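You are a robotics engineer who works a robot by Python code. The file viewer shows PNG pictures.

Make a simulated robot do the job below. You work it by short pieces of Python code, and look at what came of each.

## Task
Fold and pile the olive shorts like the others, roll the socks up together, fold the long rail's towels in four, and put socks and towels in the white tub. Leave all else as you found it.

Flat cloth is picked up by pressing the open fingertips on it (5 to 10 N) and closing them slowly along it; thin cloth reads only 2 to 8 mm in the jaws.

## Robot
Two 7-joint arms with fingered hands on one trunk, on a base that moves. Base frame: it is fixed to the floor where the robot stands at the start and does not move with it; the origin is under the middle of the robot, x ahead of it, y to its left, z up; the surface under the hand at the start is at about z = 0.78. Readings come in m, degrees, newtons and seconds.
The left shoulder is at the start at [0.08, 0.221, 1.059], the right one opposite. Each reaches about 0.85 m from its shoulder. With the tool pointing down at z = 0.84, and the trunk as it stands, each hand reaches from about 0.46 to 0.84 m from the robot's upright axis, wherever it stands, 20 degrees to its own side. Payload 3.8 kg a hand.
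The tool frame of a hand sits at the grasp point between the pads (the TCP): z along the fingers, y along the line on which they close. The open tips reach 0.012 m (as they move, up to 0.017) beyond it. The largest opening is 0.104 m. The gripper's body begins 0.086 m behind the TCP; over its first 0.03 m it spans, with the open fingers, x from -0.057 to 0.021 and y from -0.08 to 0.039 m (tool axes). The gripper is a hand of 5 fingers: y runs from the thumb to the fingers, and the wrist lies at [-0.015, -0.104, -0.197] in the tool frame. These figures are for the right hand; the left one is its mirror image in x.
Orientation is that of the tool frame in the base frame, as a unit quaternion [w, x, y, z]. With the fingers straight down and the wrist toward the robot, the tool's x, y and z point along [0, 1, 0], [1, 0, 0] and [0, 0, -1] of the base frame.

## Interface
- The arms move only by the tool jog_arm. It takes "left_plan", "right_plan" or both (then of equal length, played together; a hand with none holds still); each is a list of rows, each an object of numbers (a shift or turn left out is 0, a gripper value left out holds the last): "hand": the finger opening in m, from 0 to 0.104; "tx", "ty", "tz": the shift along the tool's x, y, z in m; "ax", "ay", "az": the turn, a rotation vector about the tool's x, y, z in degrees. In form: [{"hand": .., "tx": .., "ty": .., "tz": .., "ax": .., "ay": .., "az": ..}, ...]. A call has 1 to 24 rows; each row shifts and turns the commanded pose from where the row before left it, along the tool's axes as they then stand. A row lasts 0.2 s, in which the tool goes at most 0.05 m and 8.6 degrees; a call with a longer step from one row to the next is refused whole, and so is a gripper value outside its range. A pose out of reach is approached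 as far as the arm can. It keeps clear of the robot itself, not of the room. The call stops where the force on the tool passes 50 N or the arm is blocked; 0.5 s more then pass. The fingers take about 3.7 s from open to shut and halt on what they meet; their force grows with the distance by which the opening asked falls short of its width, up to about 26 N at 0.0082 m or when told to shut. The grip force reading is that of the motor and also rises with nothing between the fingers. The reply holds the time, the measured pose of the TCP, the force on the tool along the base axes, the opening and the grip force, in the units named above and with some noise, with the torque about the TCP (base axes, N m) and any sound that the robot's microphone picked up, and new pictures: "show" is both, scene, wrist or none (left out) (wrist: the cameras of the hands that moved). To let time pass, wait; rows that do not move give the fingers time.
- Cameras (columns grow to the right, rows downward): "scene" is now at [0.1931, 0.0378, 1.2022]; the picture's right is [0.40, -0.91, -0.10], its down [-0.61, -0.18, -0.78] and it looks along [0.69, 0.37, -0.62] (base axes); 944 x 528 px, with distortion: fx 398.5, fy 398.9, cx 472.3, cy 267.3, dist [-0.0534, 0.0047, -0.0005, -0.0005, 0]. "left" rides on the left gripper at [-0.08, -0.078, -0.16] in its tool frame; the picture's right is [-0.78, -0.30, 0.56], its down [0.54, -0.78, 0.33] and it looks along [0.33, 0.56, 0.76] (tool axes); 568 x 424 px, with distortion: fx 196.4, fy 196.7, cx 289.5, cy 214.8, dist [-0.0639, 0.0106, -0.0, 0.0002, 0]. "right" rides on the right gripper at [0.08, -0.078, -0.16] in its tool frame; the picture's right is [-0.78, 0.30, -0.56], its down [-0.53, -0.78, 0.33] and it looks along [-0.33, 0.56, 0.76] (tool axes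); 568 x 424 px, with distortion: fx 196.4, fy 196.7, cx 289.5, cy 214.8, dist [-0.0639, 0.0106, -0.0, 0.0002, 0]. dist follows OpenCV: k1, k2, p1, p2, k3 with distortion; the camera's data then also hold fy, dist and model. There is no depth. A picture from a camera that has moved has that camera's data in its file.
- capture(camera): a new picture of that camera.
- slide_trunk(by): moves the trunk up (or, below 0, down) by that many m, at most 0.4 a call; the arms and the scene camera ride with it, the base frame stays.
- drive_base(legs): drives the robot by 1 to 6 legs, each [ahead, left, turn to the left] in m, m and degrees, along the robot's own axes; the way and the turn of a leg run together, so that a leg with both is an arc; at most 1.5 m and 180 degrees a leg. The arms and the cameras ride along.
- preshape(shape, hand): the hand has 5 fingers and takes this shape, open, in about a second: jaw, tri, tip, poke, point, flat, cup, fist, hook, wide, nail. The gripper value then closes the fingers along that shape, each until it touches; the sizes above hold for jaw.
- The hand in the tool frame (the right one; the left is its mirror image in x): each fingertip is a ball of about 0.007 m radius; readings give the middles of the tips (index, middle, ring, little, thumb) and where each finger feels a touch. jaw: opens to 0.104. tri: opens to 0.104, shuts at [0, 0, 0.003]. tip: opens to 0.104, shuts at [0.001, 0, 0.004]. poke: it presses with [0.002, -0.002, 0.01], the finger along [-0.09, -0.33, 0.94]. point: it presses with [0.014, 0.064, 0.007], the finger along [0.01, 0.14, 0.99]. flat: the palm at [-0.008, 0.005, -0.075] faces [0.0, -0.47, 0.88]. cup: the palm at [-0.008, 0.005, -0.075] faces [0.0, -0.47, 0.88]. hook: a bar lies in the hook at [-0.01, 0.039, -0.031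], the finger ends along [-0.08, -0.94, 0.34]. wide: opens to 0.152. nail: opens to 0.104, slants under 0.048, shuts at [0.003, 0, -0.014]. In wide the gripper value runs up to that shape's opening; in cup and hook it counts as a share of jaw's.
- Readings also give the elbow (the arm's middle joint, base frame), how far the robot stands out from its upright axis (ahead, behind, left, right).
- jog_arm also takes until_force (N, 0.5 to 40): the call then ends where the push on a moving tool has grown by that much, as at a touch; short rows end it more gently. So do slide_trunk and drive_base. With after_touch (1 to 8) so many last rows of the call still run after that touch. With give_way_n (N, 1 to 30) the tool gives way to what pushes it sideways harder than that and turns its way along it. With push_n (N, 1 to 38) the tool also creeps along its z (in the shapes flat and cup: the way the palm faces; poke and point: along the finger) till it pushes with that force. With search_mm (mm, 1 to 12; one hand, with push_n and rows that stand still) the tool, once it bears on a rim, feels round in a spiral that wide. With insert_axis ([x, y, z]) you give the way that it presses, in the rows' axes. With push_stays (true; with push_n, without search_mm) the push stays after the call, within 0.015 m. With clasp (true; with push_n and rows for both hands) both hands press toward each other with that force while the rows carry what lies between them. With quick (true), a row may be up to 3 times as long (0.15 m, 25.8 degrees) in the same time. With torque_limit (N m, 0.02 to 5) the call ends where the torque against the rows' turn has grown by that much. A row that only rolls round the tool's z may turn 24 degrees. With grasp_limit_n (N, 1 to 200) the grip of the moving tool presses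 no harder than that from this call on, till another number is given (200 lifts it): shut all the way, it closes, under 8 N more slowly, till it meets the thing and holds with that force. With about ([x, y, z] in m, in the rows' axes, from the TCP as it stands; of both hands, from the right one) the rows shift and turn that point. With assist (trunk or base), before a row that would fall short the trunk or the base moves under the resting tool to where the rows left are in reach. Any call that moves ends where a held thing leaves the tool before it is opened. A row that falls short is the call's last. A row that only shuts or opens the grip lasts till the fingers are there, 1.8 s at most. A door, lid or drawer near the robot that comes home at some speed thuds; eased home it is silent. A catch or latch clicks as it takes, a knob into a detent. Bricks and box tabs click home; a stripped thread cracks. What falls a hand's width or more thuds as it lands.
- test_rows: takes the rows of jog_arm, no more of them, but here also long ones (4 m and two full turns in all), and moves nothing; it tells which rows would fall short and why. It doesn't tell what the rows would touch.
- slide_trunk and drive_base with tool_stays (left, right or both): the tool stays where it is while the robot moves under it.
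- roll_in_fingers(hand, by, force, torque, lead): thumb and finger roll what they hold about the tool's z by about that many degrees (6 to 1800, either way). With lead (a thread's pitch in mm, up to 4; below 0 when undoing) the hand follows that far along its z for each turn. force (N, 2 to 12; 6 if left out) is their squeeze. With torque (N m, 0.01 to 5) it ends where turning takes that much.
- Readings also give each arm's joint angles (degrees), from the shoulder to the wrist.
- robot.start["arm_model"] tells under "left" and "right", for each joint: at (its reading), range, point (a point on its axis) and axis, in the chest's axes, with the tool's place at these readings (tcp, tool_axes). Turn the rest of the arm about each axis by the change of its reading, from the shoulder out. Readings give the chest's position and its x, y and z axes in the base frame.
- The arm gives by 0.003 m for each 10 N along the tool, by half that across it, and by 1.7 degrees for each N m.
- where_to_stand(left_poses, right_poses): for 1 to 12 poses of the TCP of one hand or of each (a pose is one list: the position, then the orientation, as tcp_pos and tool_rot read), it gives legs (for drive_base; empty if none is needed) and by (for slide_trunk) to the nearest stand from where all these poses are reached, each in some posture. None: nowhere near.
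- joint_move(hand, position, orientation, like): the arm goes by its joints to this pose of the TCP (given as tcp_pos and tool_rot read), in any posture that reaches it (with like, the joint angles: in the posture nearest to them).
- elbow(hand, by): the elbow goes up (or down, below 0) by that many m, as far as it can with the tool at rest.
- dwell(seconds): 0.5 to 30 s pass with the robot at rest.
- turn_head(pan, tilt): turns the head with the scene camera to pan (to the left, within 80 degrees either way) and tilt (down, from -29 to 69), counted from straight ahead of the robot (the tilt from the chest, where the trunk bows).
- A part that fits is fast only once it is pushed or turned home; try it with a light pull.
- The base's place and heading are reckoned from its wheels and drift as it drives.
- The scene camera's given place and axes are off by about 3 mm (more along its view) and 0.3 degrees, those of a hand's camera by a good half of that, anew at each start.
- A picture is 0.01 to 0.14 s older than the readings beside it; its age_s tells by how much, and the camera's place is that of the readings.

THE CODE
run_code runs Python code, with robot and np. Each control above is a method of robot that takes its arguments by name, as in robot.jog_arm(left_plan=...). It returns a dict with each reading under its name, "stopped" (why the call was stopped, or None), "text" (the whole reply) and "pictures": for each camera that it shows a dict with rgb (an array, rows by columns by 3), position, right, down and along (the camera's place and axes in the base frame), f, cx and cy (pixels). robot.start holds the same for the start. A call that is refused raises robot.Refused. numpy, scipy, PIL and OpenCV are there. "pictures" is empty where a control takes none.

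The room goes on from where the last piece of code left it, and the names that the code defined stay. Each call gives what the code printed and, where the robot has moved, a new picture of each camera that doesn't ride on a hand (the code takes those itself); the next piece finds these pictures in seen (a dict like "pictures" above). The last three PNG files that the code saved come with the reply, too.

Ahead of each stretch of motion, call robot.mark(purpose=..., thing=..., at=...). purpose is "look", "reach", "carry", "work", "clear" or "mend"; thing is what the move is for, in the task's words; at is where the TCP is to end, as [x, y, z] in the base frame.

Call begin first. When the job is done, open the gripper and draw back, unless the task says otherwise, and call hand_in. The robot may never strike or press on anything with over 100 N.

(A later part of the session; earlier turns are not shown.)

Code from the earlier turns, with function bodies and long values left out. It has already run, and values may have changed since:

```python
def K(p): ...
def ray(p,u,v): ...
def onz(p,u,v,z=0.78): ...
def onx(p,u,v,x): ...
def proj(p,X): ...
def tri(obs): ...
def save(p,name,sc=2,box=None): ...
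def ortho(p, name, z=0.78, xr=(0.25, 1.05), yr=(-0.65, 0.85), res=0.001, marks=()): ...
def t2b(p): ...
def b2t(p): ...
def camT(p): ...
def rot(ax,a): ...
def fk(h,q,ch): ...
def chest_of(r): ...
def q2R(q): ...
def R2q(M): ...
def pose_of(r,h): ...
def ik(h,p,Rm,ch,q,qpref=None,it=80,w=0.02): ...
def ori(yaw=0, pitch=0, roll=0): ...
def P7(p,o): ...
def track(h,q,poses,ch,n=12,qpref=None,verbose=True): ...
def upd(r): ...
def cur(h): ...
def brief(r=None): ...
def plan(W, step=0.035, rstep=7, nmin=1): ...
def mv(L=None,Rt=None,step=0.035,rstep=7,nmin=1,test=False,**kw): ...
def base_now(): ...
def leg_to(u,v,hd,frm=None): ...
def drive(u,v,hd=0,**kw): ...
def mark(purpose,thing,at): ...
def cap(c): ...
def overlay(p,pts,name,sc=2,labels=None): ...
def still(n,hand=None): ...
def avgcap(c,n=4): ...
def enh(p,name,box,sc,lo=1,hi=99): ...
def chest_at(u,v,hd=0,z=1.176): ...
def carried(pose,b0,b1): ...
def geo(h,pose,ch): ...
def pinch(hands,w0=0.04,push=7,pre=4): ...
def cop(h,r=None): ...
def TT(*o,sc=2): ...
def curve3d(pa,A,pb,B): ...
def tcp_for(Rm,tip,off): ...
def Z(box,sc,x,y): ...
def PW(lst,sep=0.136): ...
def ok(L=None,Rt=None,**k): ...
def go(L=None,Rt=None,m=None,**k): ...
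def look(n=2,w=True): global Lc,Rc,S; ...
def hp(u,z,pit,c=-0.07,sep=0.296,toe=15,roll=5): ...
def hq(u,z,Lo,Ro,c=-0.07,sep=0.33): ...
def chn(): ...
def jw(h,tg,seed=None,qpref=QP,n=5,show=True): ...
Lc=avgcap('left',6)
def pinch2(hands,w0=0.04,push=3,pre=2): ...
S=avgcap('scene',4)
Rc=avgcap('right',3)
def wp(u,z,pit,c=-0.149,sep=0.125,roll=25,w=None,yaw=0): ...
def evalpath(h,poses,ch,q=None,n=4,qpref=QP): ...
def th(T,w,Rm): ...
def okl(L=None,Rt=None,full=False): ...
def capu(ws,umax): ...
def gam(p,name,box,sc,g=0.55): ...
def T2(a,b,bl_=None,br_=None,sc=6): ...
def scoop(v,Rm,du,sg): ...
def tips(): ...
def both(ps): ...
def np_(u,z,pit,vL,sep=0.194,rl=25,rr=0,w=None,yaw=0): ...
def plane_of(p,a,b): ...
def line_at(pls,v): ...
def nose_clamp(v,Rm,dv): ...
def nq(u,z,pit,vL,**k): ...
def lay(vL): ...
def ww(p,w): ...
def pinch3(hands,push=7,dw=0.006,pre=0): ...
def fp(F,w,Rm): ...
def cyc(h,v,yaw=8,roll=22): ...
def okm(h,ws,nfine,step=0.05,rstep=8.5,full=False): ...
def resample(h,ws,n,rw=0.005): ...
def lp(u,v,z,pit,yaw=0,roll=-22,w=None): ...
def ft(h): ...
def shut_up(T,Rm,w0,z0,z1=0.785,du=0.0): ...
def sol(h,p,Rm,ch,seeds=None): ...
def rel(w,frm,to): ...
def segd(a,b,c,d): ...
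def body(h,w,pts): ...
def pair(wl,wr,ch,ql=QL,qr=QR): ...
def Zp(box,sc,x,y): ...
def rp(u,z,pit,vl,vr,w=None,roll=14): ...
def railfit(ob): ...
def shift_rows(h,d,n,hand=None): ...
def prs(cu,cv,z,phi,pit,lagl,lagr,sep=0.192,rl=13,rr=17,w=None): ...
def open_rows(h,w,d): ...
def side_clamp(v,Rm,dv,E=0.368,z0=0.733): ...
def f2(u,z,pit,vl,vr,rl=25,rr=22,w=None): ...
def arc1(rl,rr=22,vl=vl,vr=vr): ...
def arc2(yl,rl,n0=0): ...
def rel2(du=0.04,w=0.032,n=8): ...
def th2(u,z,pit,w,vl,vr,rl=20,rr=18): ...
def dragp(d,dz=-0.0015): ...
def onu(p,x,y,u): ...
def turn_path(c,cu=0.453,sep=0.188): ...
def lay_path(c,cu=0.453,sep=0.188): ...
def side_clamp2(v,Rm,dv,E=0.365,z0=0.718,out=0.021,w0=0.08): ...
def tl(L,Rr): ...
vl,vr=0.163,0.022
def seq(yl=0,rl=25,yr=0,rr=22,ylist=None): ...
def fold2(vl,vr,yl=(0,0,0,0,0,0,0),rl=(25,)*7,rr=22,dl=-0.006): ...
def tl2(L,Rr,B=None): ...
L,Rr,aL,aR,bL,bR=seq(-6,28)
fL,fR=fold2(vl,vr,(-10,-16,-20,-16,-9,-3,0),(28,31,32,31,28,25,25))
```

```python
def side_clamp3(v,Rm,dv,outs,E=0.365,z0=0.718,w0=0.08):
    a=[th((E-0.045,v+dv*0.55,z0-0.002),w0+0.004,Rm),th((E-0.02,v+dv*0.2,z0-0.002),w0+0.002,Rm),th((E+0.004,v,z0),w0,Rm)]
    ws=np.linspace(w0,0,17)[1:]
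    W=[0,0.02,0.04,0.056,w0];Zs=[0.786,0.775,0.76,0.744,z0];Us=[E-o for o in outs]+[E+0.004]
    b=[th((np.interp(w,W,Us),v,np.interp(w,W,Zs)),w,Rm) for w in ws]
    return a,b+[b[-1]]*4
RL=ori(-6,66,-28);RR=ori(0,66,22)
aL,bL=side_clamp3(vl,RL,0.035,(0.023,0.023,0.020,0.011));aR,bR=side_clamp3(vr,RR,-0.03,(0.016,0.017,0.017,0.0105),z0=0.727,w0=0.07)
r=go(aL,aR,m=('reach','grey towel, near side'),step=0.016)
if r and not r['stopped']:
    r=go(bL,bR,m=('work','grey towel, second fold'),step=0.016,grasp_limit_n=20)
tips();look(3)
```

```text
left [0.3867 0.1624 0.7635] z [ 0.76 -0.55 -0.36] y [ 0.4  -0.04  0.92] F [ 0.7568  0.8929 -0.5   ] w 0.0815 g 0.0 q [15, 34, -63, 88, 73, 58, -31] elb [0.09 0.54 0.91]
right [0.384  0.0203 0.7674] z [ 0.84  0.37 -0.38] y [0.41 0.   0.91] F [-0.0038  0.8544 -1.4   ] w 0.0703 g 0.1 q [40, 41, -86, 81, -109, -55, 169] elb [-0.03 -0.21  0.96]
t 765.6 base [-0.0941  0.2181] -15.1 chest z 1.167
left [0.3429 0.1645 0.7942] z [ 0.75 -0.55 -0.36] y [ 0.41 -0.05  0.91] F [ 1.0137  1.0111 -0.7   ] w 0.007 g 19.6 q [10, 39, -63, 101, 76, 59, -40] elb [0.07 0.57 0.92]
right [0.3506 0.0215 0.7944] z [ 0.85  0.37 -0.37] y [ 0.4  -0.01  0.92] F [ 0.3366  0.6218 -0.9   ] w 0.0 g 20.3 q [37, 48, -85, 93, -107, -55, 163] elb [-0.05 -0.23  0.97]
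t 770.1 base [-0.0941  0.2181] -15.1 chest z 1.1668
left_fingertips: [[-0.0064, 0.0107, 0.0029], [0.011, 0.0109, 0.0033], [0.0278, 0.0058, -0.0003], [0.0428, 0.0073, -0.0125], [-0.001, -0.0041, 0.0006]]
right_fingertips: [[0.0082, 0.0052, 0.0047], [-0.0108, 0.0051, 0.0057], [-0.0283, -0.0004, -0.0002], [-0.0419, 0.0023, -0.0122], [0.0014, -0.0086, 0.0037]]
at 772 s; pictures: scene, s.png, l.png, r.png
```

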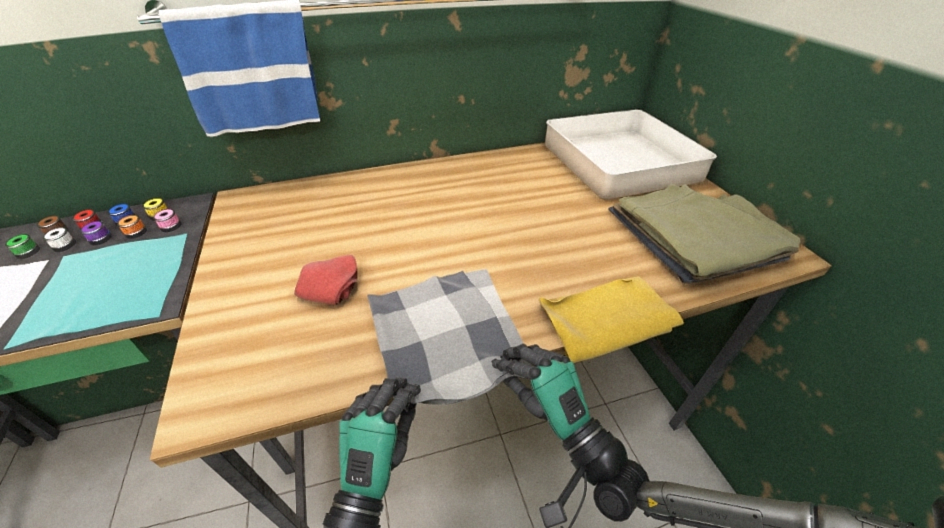

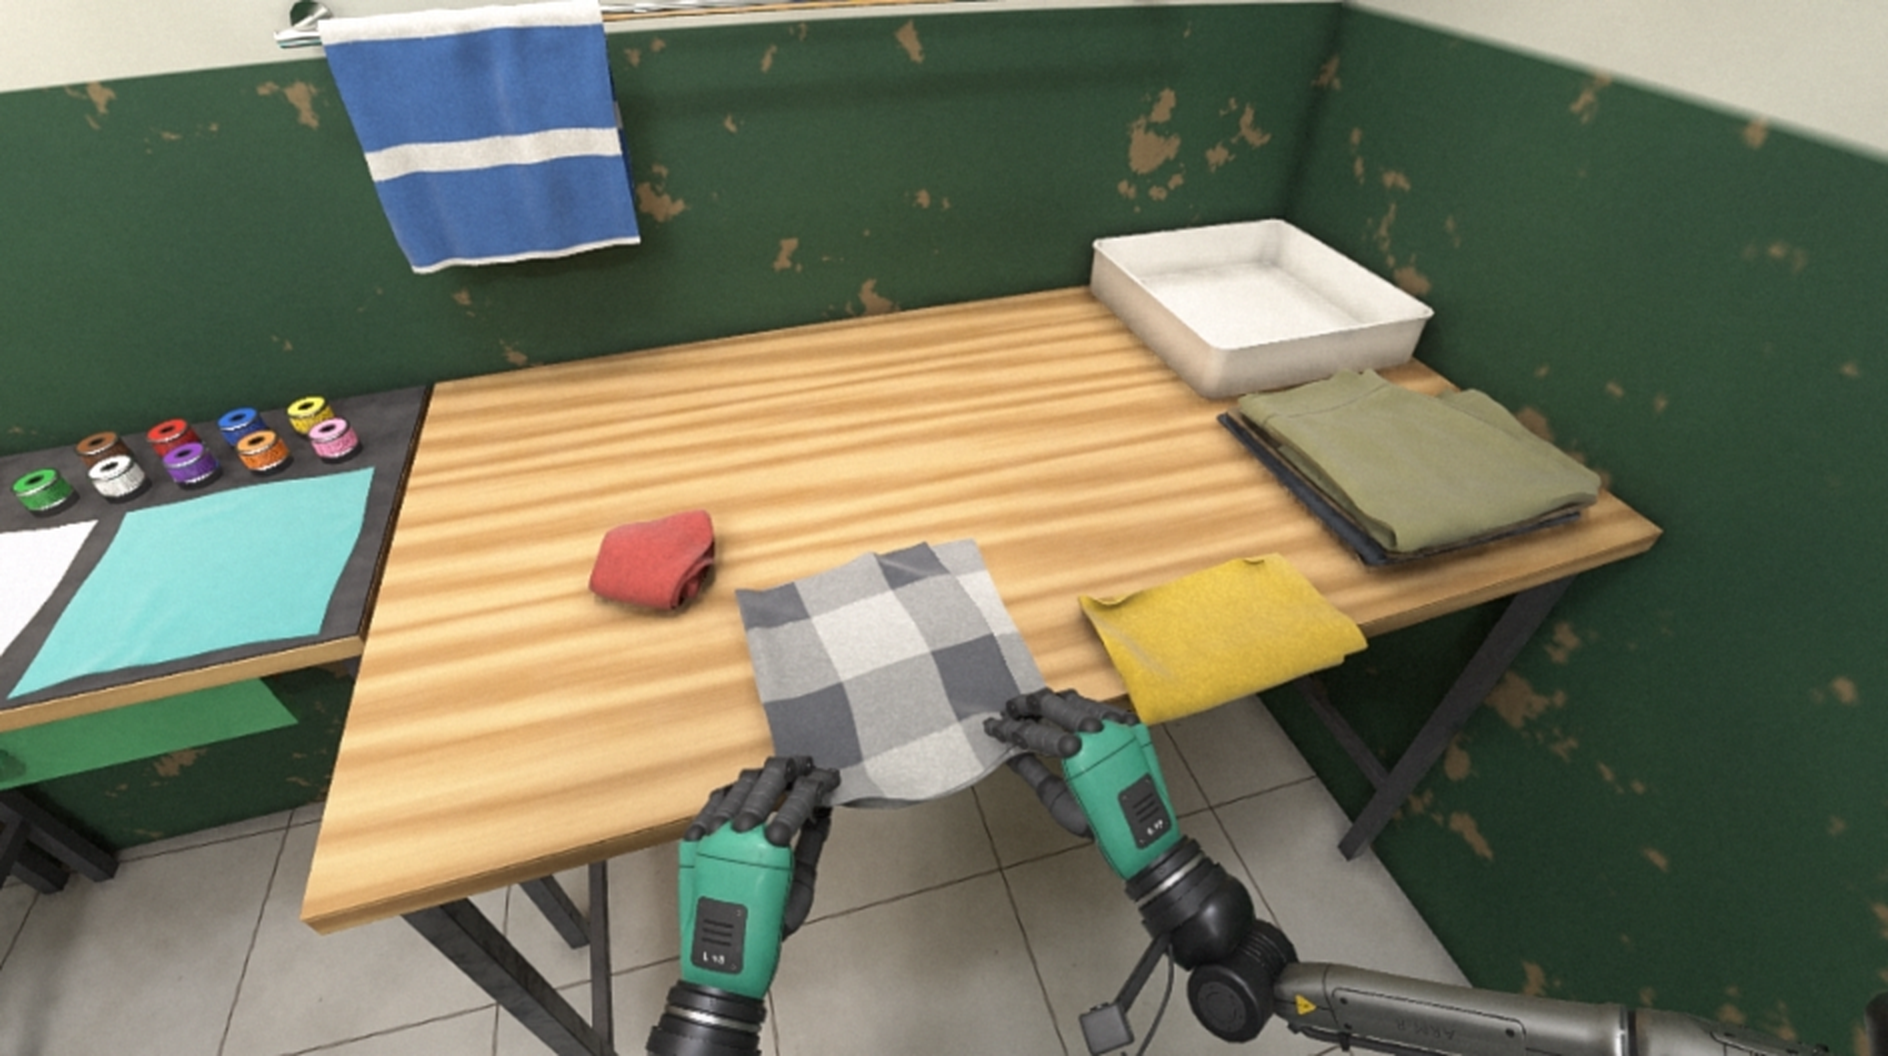

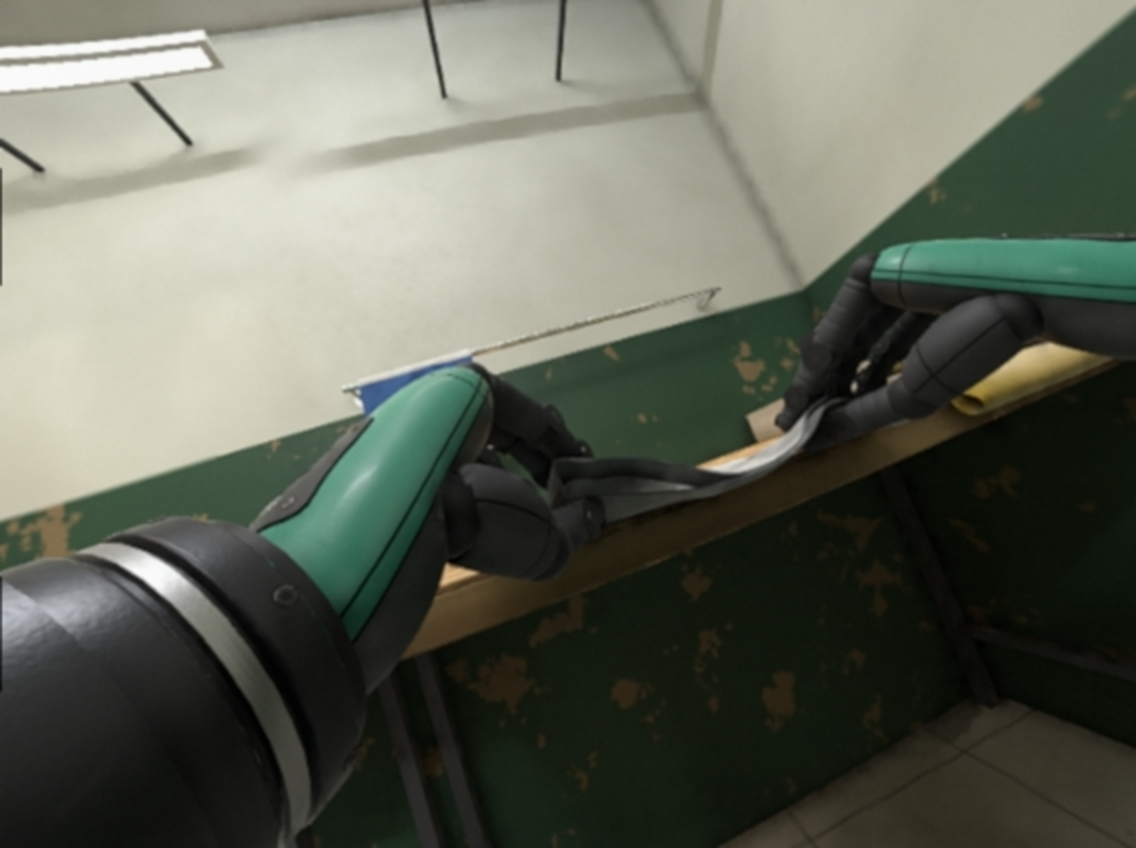

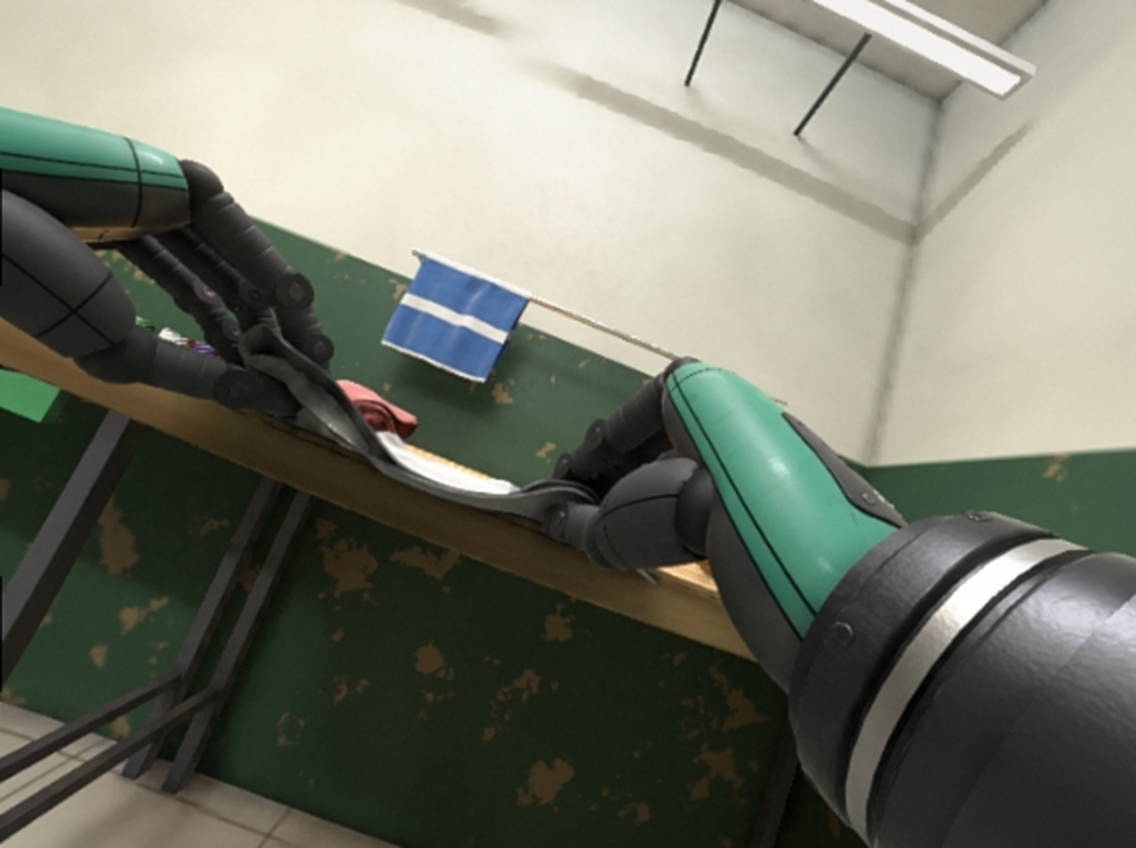

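```python
gam(Lc,'a.png',(240,170,440,290),8,0.6);gam(Rc,'b.png',(90,130,310,290),7,0.6);gam(S,'c.png',(360,320,560,430),7,0.8)
```

```text
at 772 s; pictures: a.png, b.png, c.png
```

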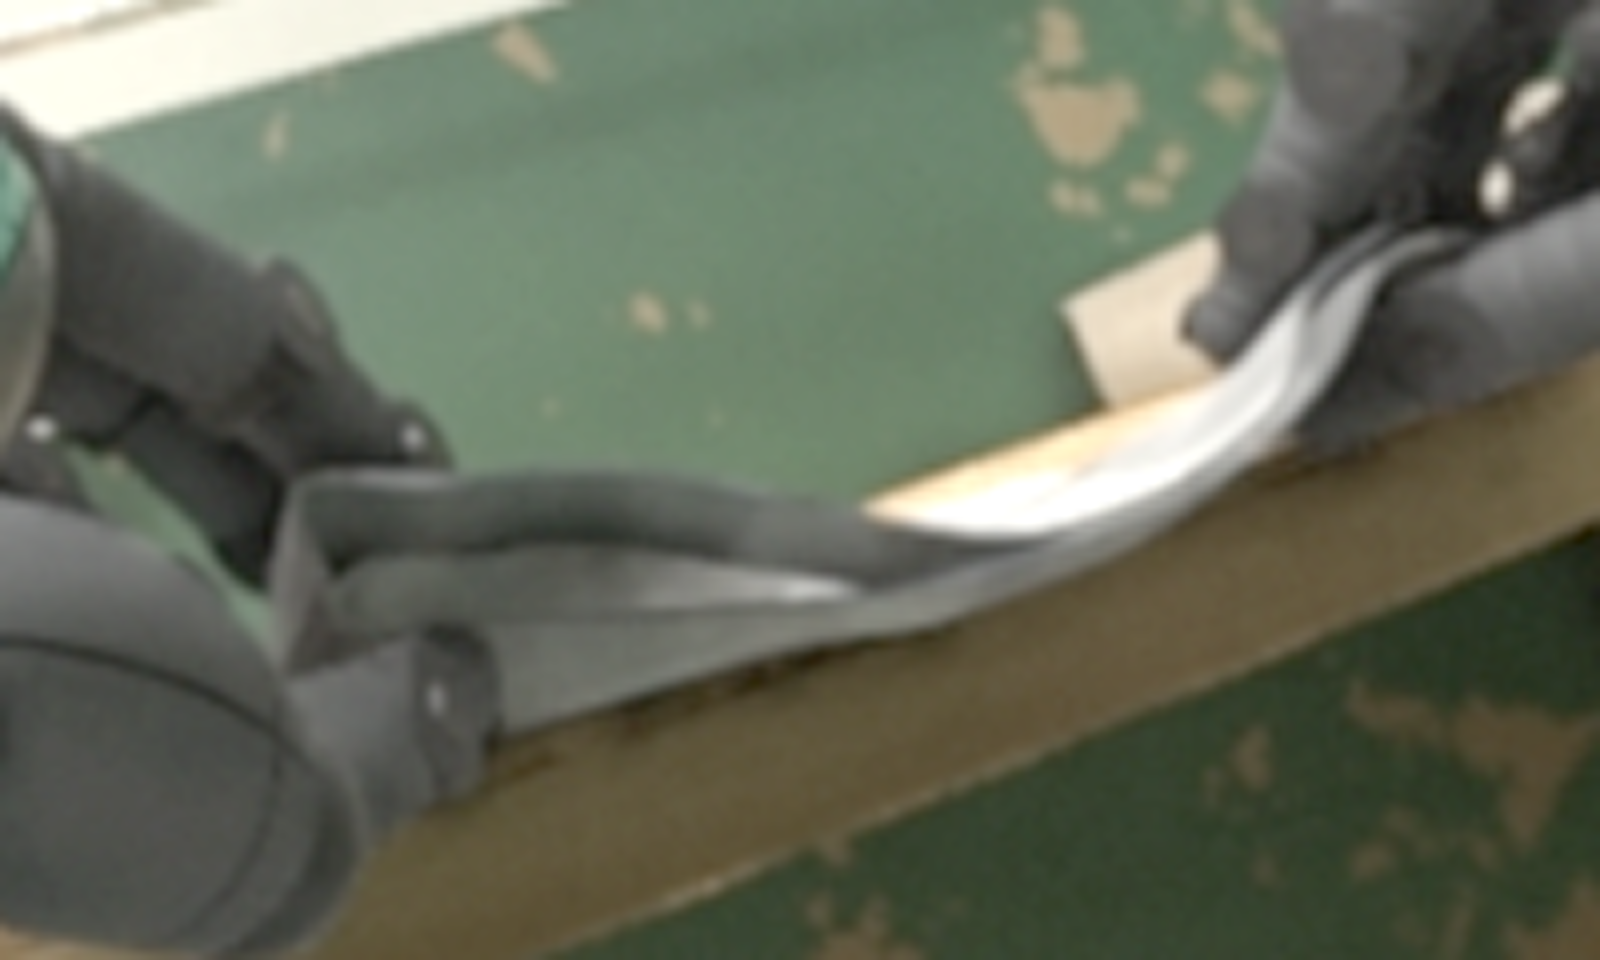

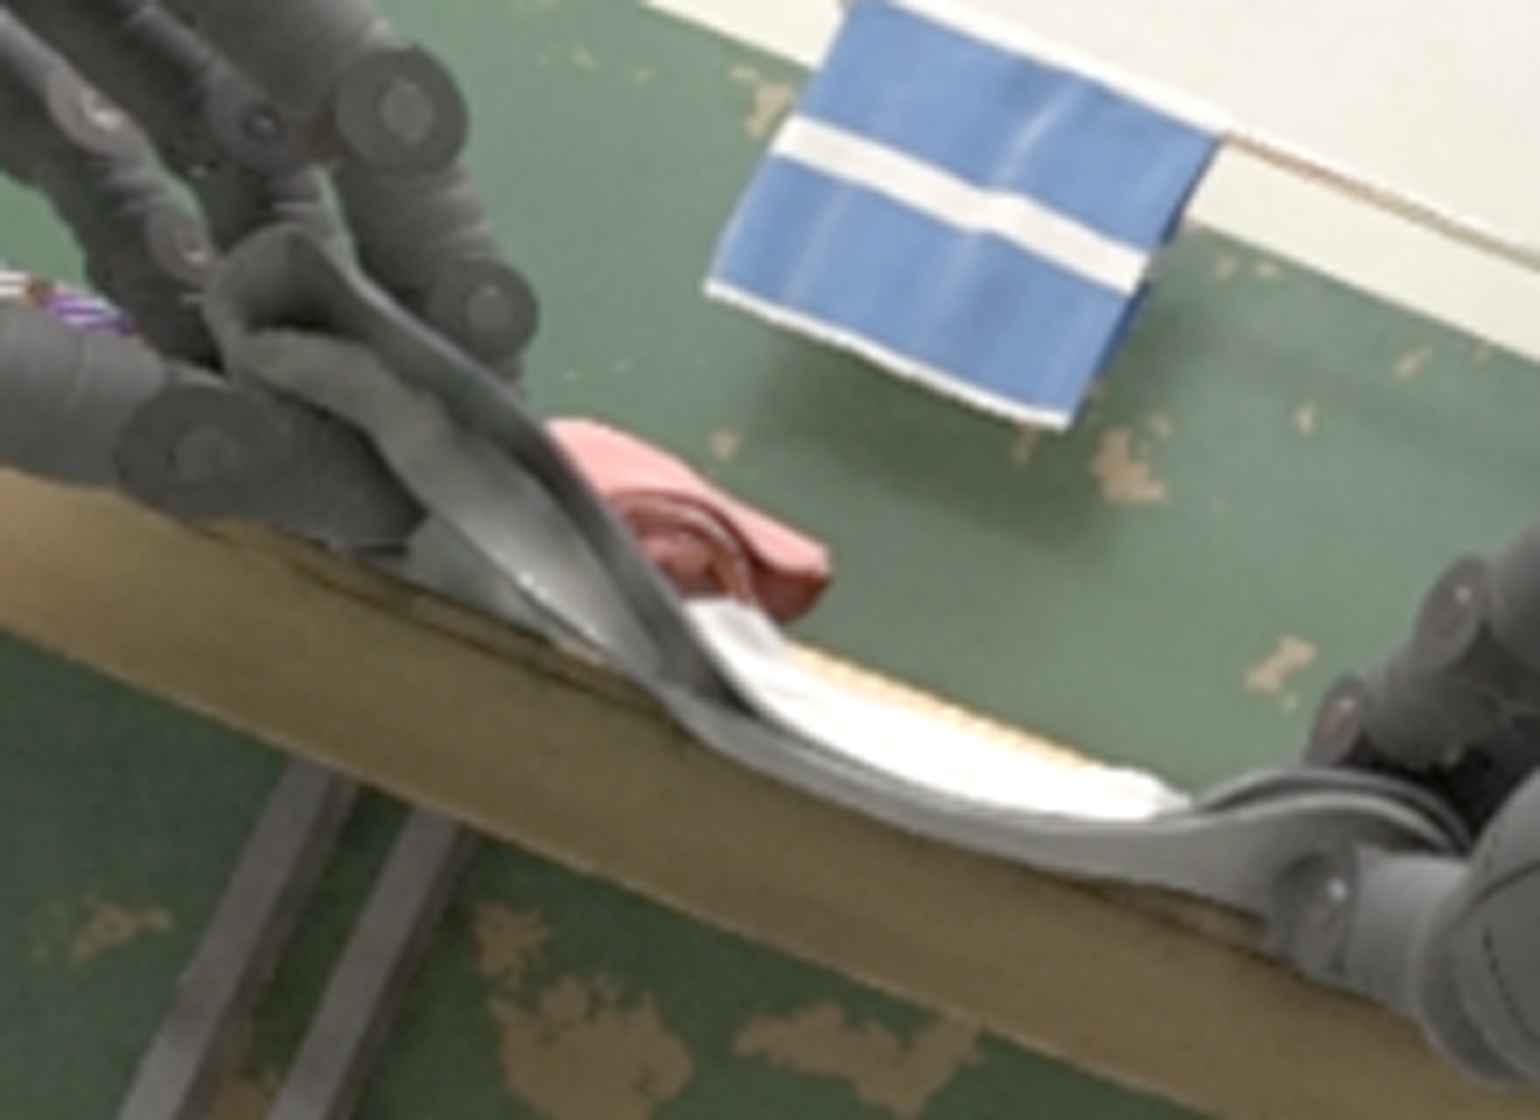

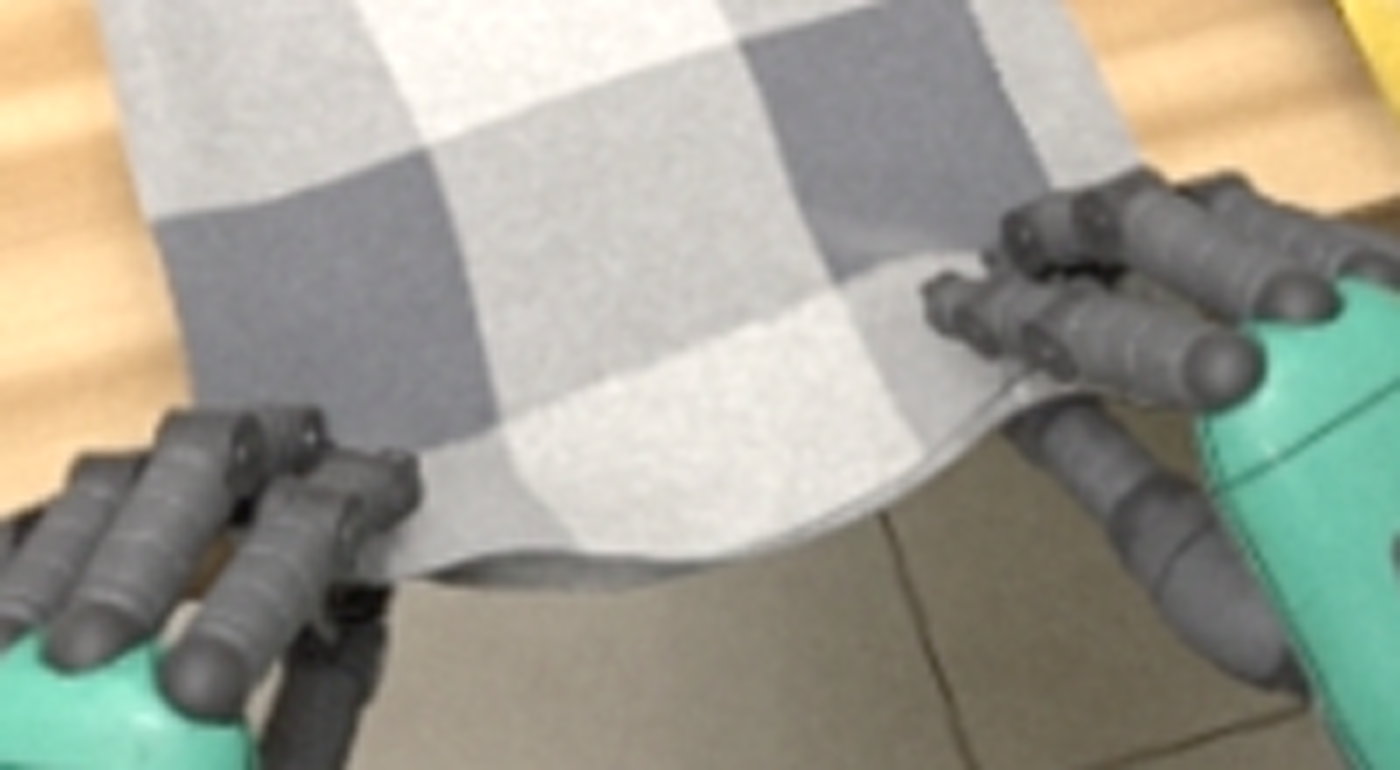

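```python
fL,fR=fold2(vl+0.002,vr-0.001,(-10,-16,-20,-16,-9,-3,0),(28,31,32,31,28,25,25),dl=-0.008)
print(tl2(fL,fR))
r=go(fL[:5],fR[:5],m=('work','grey towel, second fold'),step=0.014,rstep=5)
tips();look(3)
```

```text
every row is in reach
left [0.3852 0.1652 0.8883] z [ 0.   -0.48 -0.88] y [ 0.98 -0.16  0.09] F [ 0.9032 -0.4407 -0.1   ] w 0.0034 g 20.5 q [10, 13, -15, 128, 16, -76, 38] elb [0.06 0.46 0.88]
right [0.3898 0.0211 0.8874] z [ 0.08  0.37 -0.92] y [1.   0.   0.08] F [ 0.045   0.4098 -0.1   ] w 0.0 g 19.9 q [100, 52, -111, 112, 54, -31, 72] elb [ 0.03 -0.27  1.16]
t 780.4 base [-0.0941  0.2181] -15.1 chest z 1.1664
left_fingertips: [[-0.0054, 0.01, 0.0034], [0.0102, 0.0102, 0.0046], [0.0272, 0.0045, -0.0008], [0.0413, 0.0058, -0.0121], [0.0, -0.0039, 0.0014]]
right_fingertips: [[0.0082, 0.0052, 0.0047], [-0.0109, 0.0019, 0.0032], [-0.0283, -0.0004, -0.0002], [-0.0419, 0.0023, -0.0122], [0.0009, -0.0079, 0.0045]]
at 780 s; pictures: scene, s.png, l.png, r.png
```

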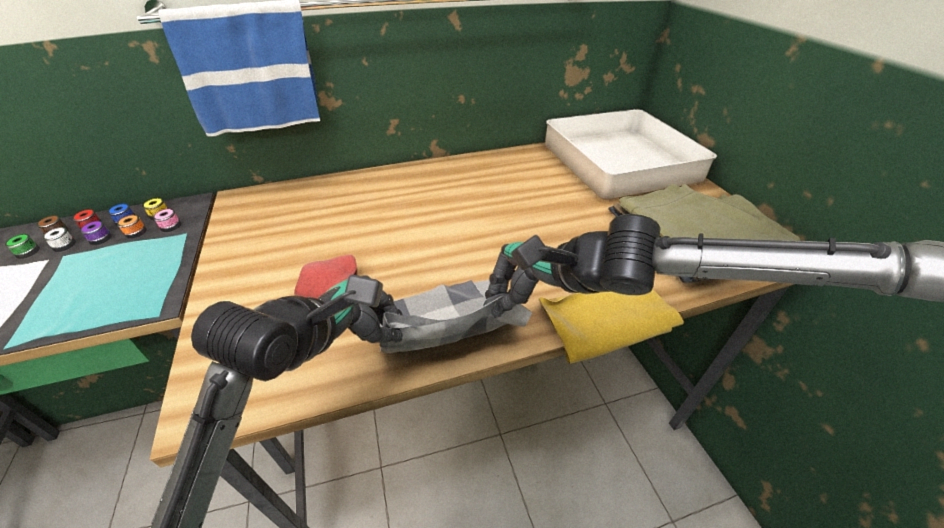

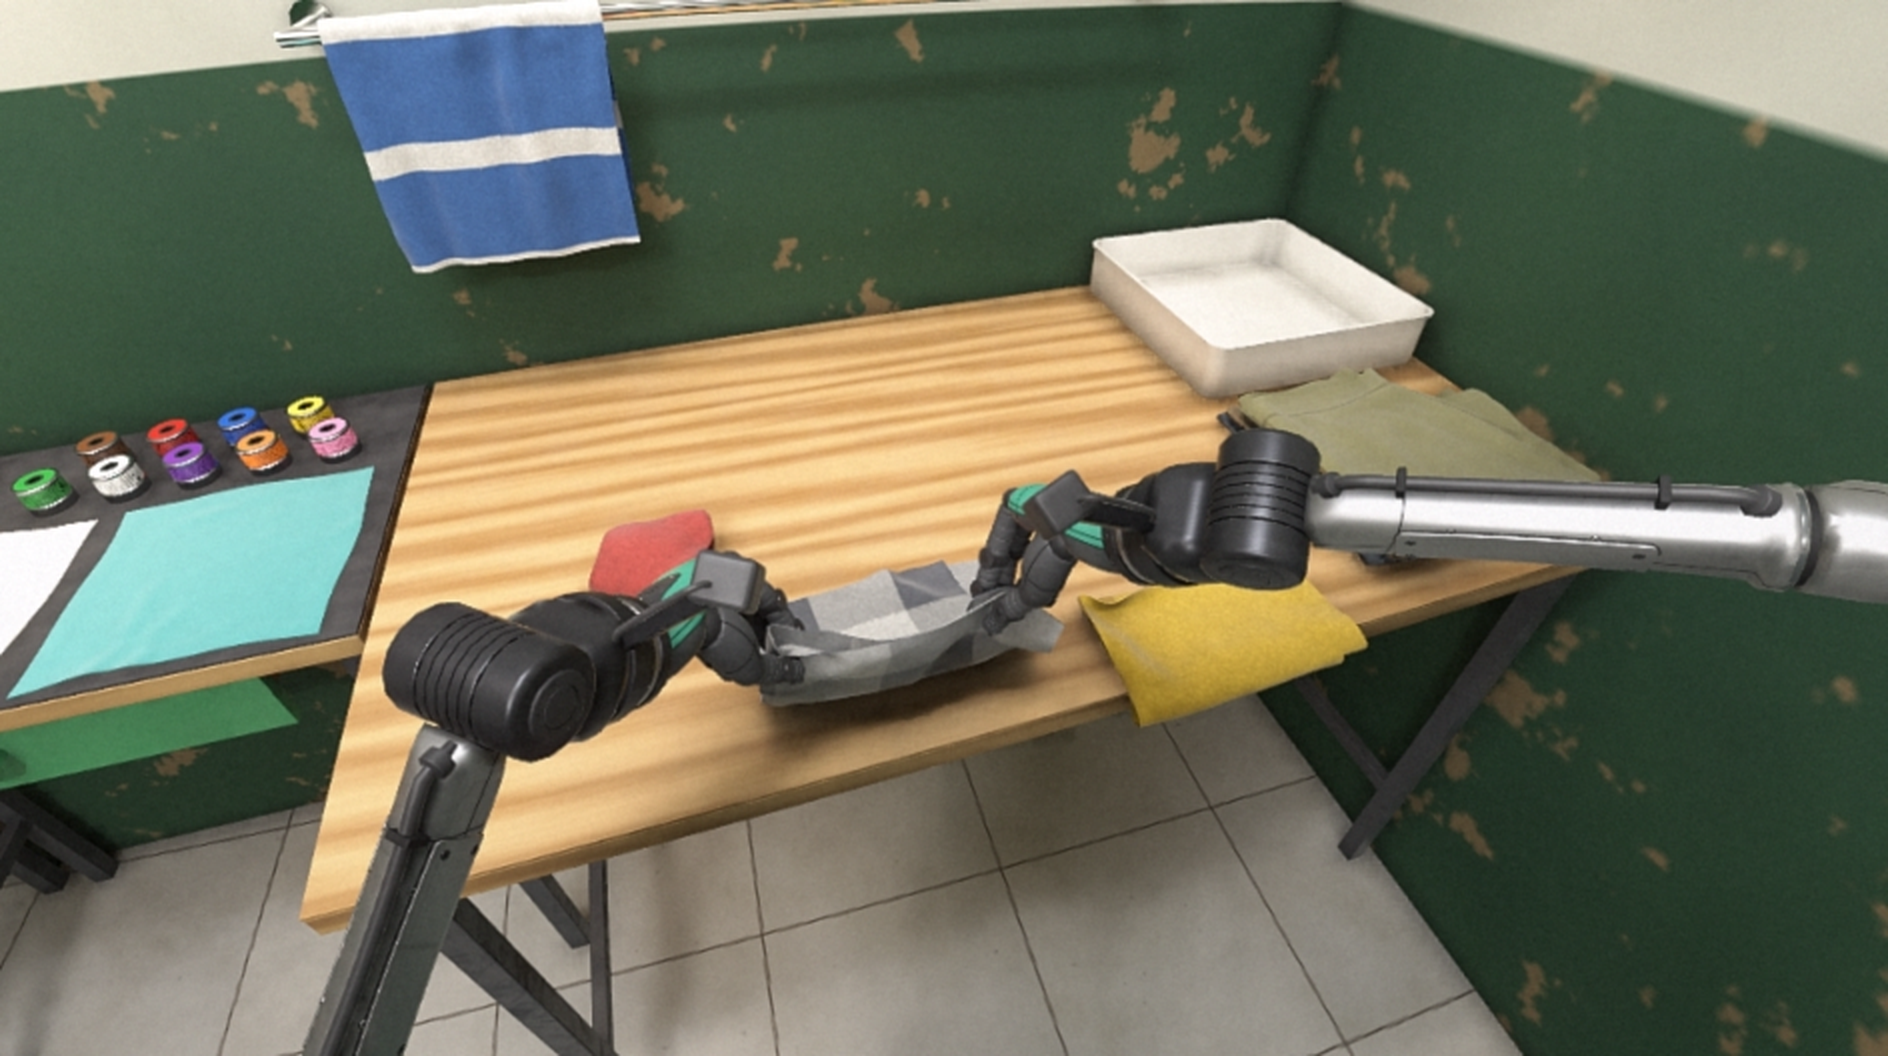

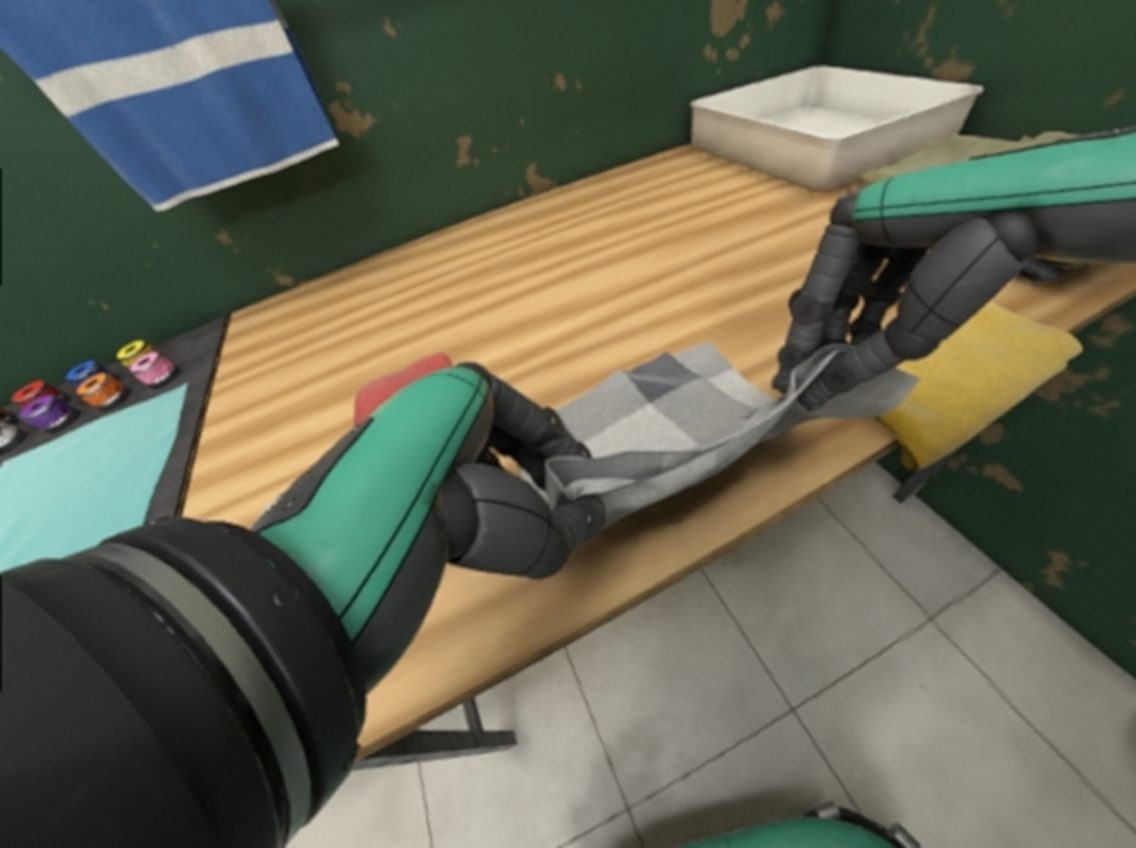

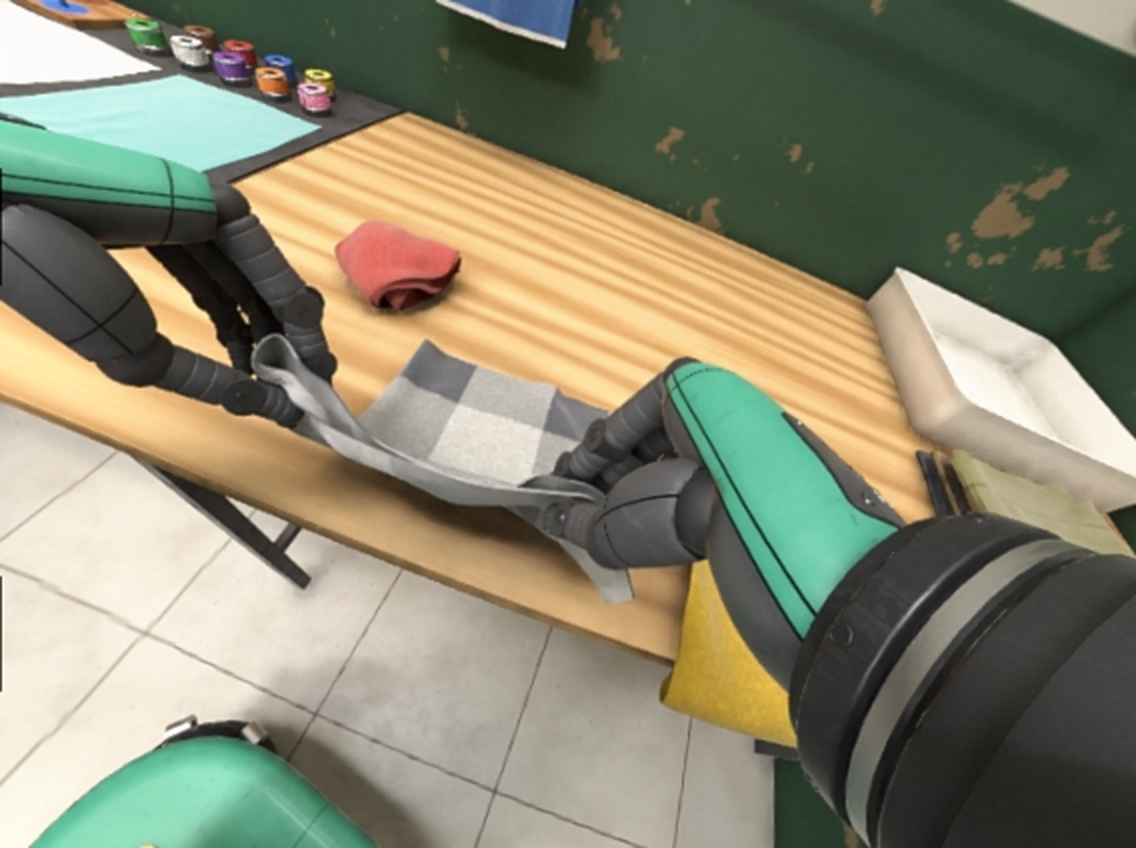

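```python
for p,x,y in [(Rc,427,340),(Rc,477,366),(Rc,556,386),(Lc,712,343),(Lc,667,353),(S,945,562),(S,808,603)]:
    print(onz(p,x/2,y/2,0.784))
TT((S,1063,624),(Lc,920,378),(Rc,633,598))
TT((S,1053,651),(Lc,893,408),(Rc,606,602))
gam(S,'a.png',(360,260,560,380),7,0.9)
```

```text
[0.5456 0.1913 0.784 ]
[0.5388 0.1369 0.784 ]
[0.5528 0.0627 0.784 ]
[ 0.5384 -0.0405  0.784 ]
[0.5517 0.0053 0.784 ]
[0.5501 0.0055 0.784 ]
[0.5373 0.1375 0.784 ]
   [ 0.3528 -0.0129  0.9017] [[0.5, 0.4], [1.2, 0.7], [-0.2, -2.6]]
   [ 0.3536 -0.0086  0.878 ] [[0.6, -1.3], [0.3, 2.0], [-0.2, -0.9]]
at 780 s; pictures: a.png
```

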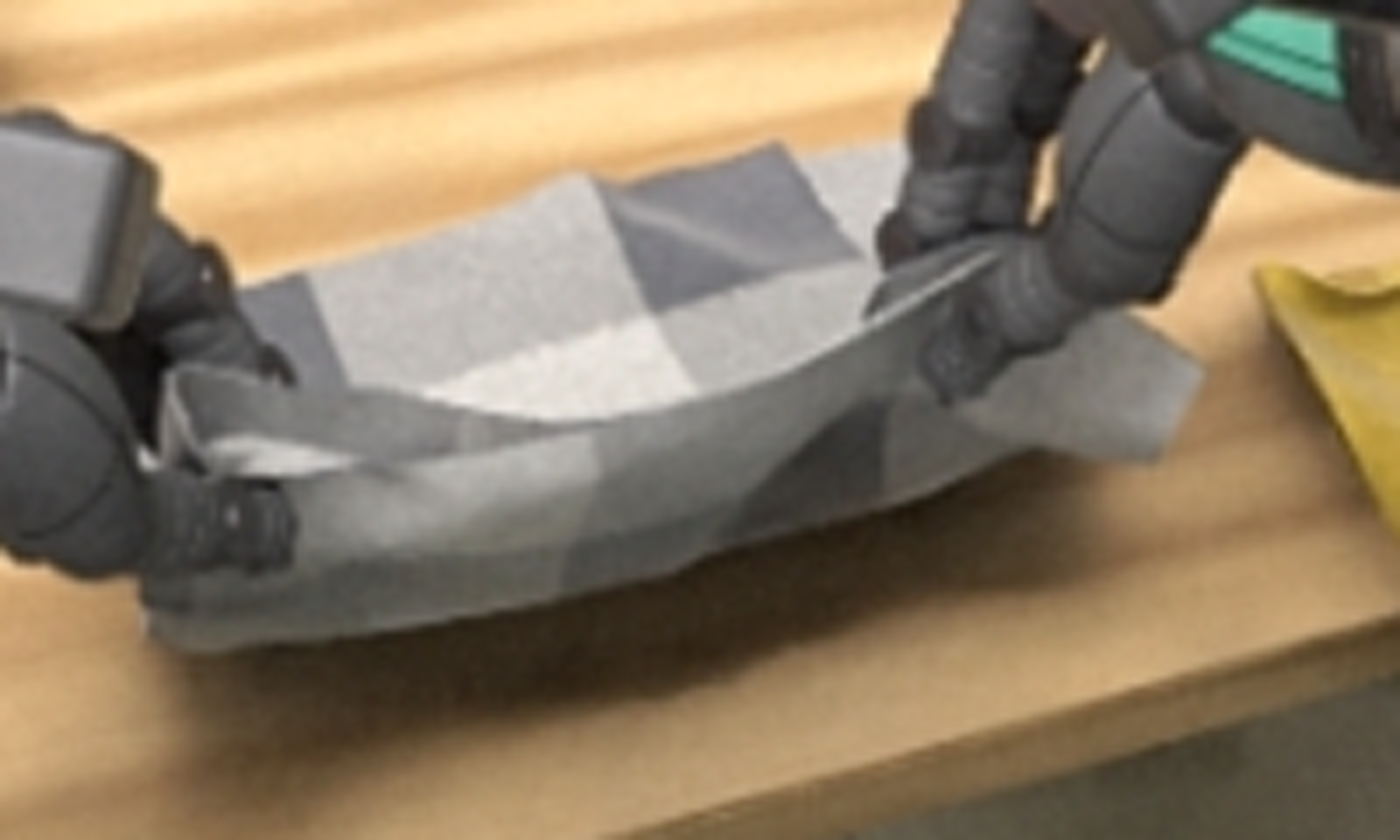

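```python
vl,vr=0.165,0.021
b=base_now()
def down2(uf,pit=-26,yl=(-5,-2,0),rl=(27,25,25),rr=22):
    P=[(uf-0.03,0.848,pit*0.45),(uf-0.008,0.82,pit*0.85),(uf,0.808,pit)]
    return [lp(u-0.003,vl,z,p,y,-r_,0) for (u,z,p),y,r_ in zip(P,yl,rl)],[lp(u,vr,z,p,0,rr,0) for u,z,p in P]
for du in (0.065,0.075):
  for pit in(-26,-22):
    L,Rr=down2(0.518,pit)
    L2=L+[lp(0.542,vl,0.825,pit,0,-25)];R2=Rr+[lp(0.546,vr,0.823,pit,0,22)]
    print(du,pit,tl2(L2,R2,(b[0]+du,b[1],b[2])))
```

```text
0.065 -26 every row is in reach
0.065 -22 every row is in reach
0.075 -26 every row is in reach
0.075 -22 every row is in reach
at 780 s; pictures: scene
```

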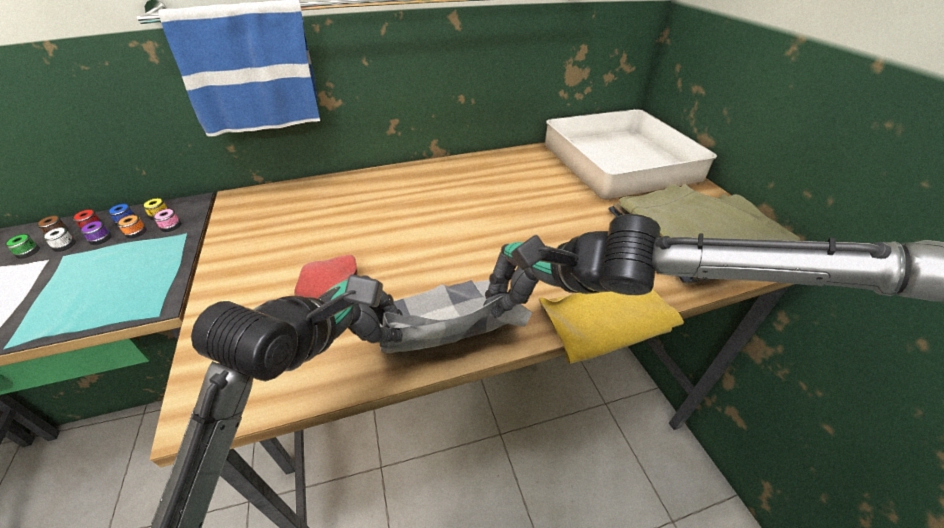

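```python
mark('work','grey towel, second fold',(0.515,0.165,0.808))
r=drive(b[0]+0.065,b[1],b[2]);print(r['stopped']);brief()
L,Rr=down2(0.517,-26)
r=go(L,Rr,step=0.015)
look(3)
```

```text
None
left [0.4519 0.1656 0.8872] z [-0.   -0.48 -0.88] y [ 0.98 -0.16  0.08] F [ 0.8441 -0.3122  0.1   ] w 0.0034 g 19.5 q [10, 13, -15, 128, 16, -76, 39] elb [0.13 0.46 0.88]
right [0.4568 0.021  0.887 ] z [ 0.07  0.37 -0.92] y [1.   0.   0.08] F [ 0.5242  0.5524 -0.4   ] w 0.0 g 19.5 q [100, 52, -111, 112, 54, -31, 72] elb [ 0.1  -0.27  1.16]
t 782.0 base [-0.0304  0.213 ] -15.1 chest z 1.1663
left [0.5131 0.1652 0.8085] z [-0.4  -0.42 -0.81] y [ 0.9  -0.   -0.44] F [ 1.1152 -0.7324  0.7   ] w 0.0034 g 19.9 q [33, 13, -18, 92, 29, -89, 50] elb [0.23 0.43 0.92]
right [0.5169 0.0214 0.8089] z [-0.41  0.38 -0.83] y [ 0.9   0.   -0.44] F [0.8891 0.0976 0.2   ] w 0.0 g 20.3 q [90, 22, -106, 61, 108, -53, 28] elb [ 0.2  -0.16  1.12]
t 784.1 base [-0.0306  0.213 ] -15.1 chest z 1.1666
at 785 s; pictures: scene, s.png, l.png, r.png
```

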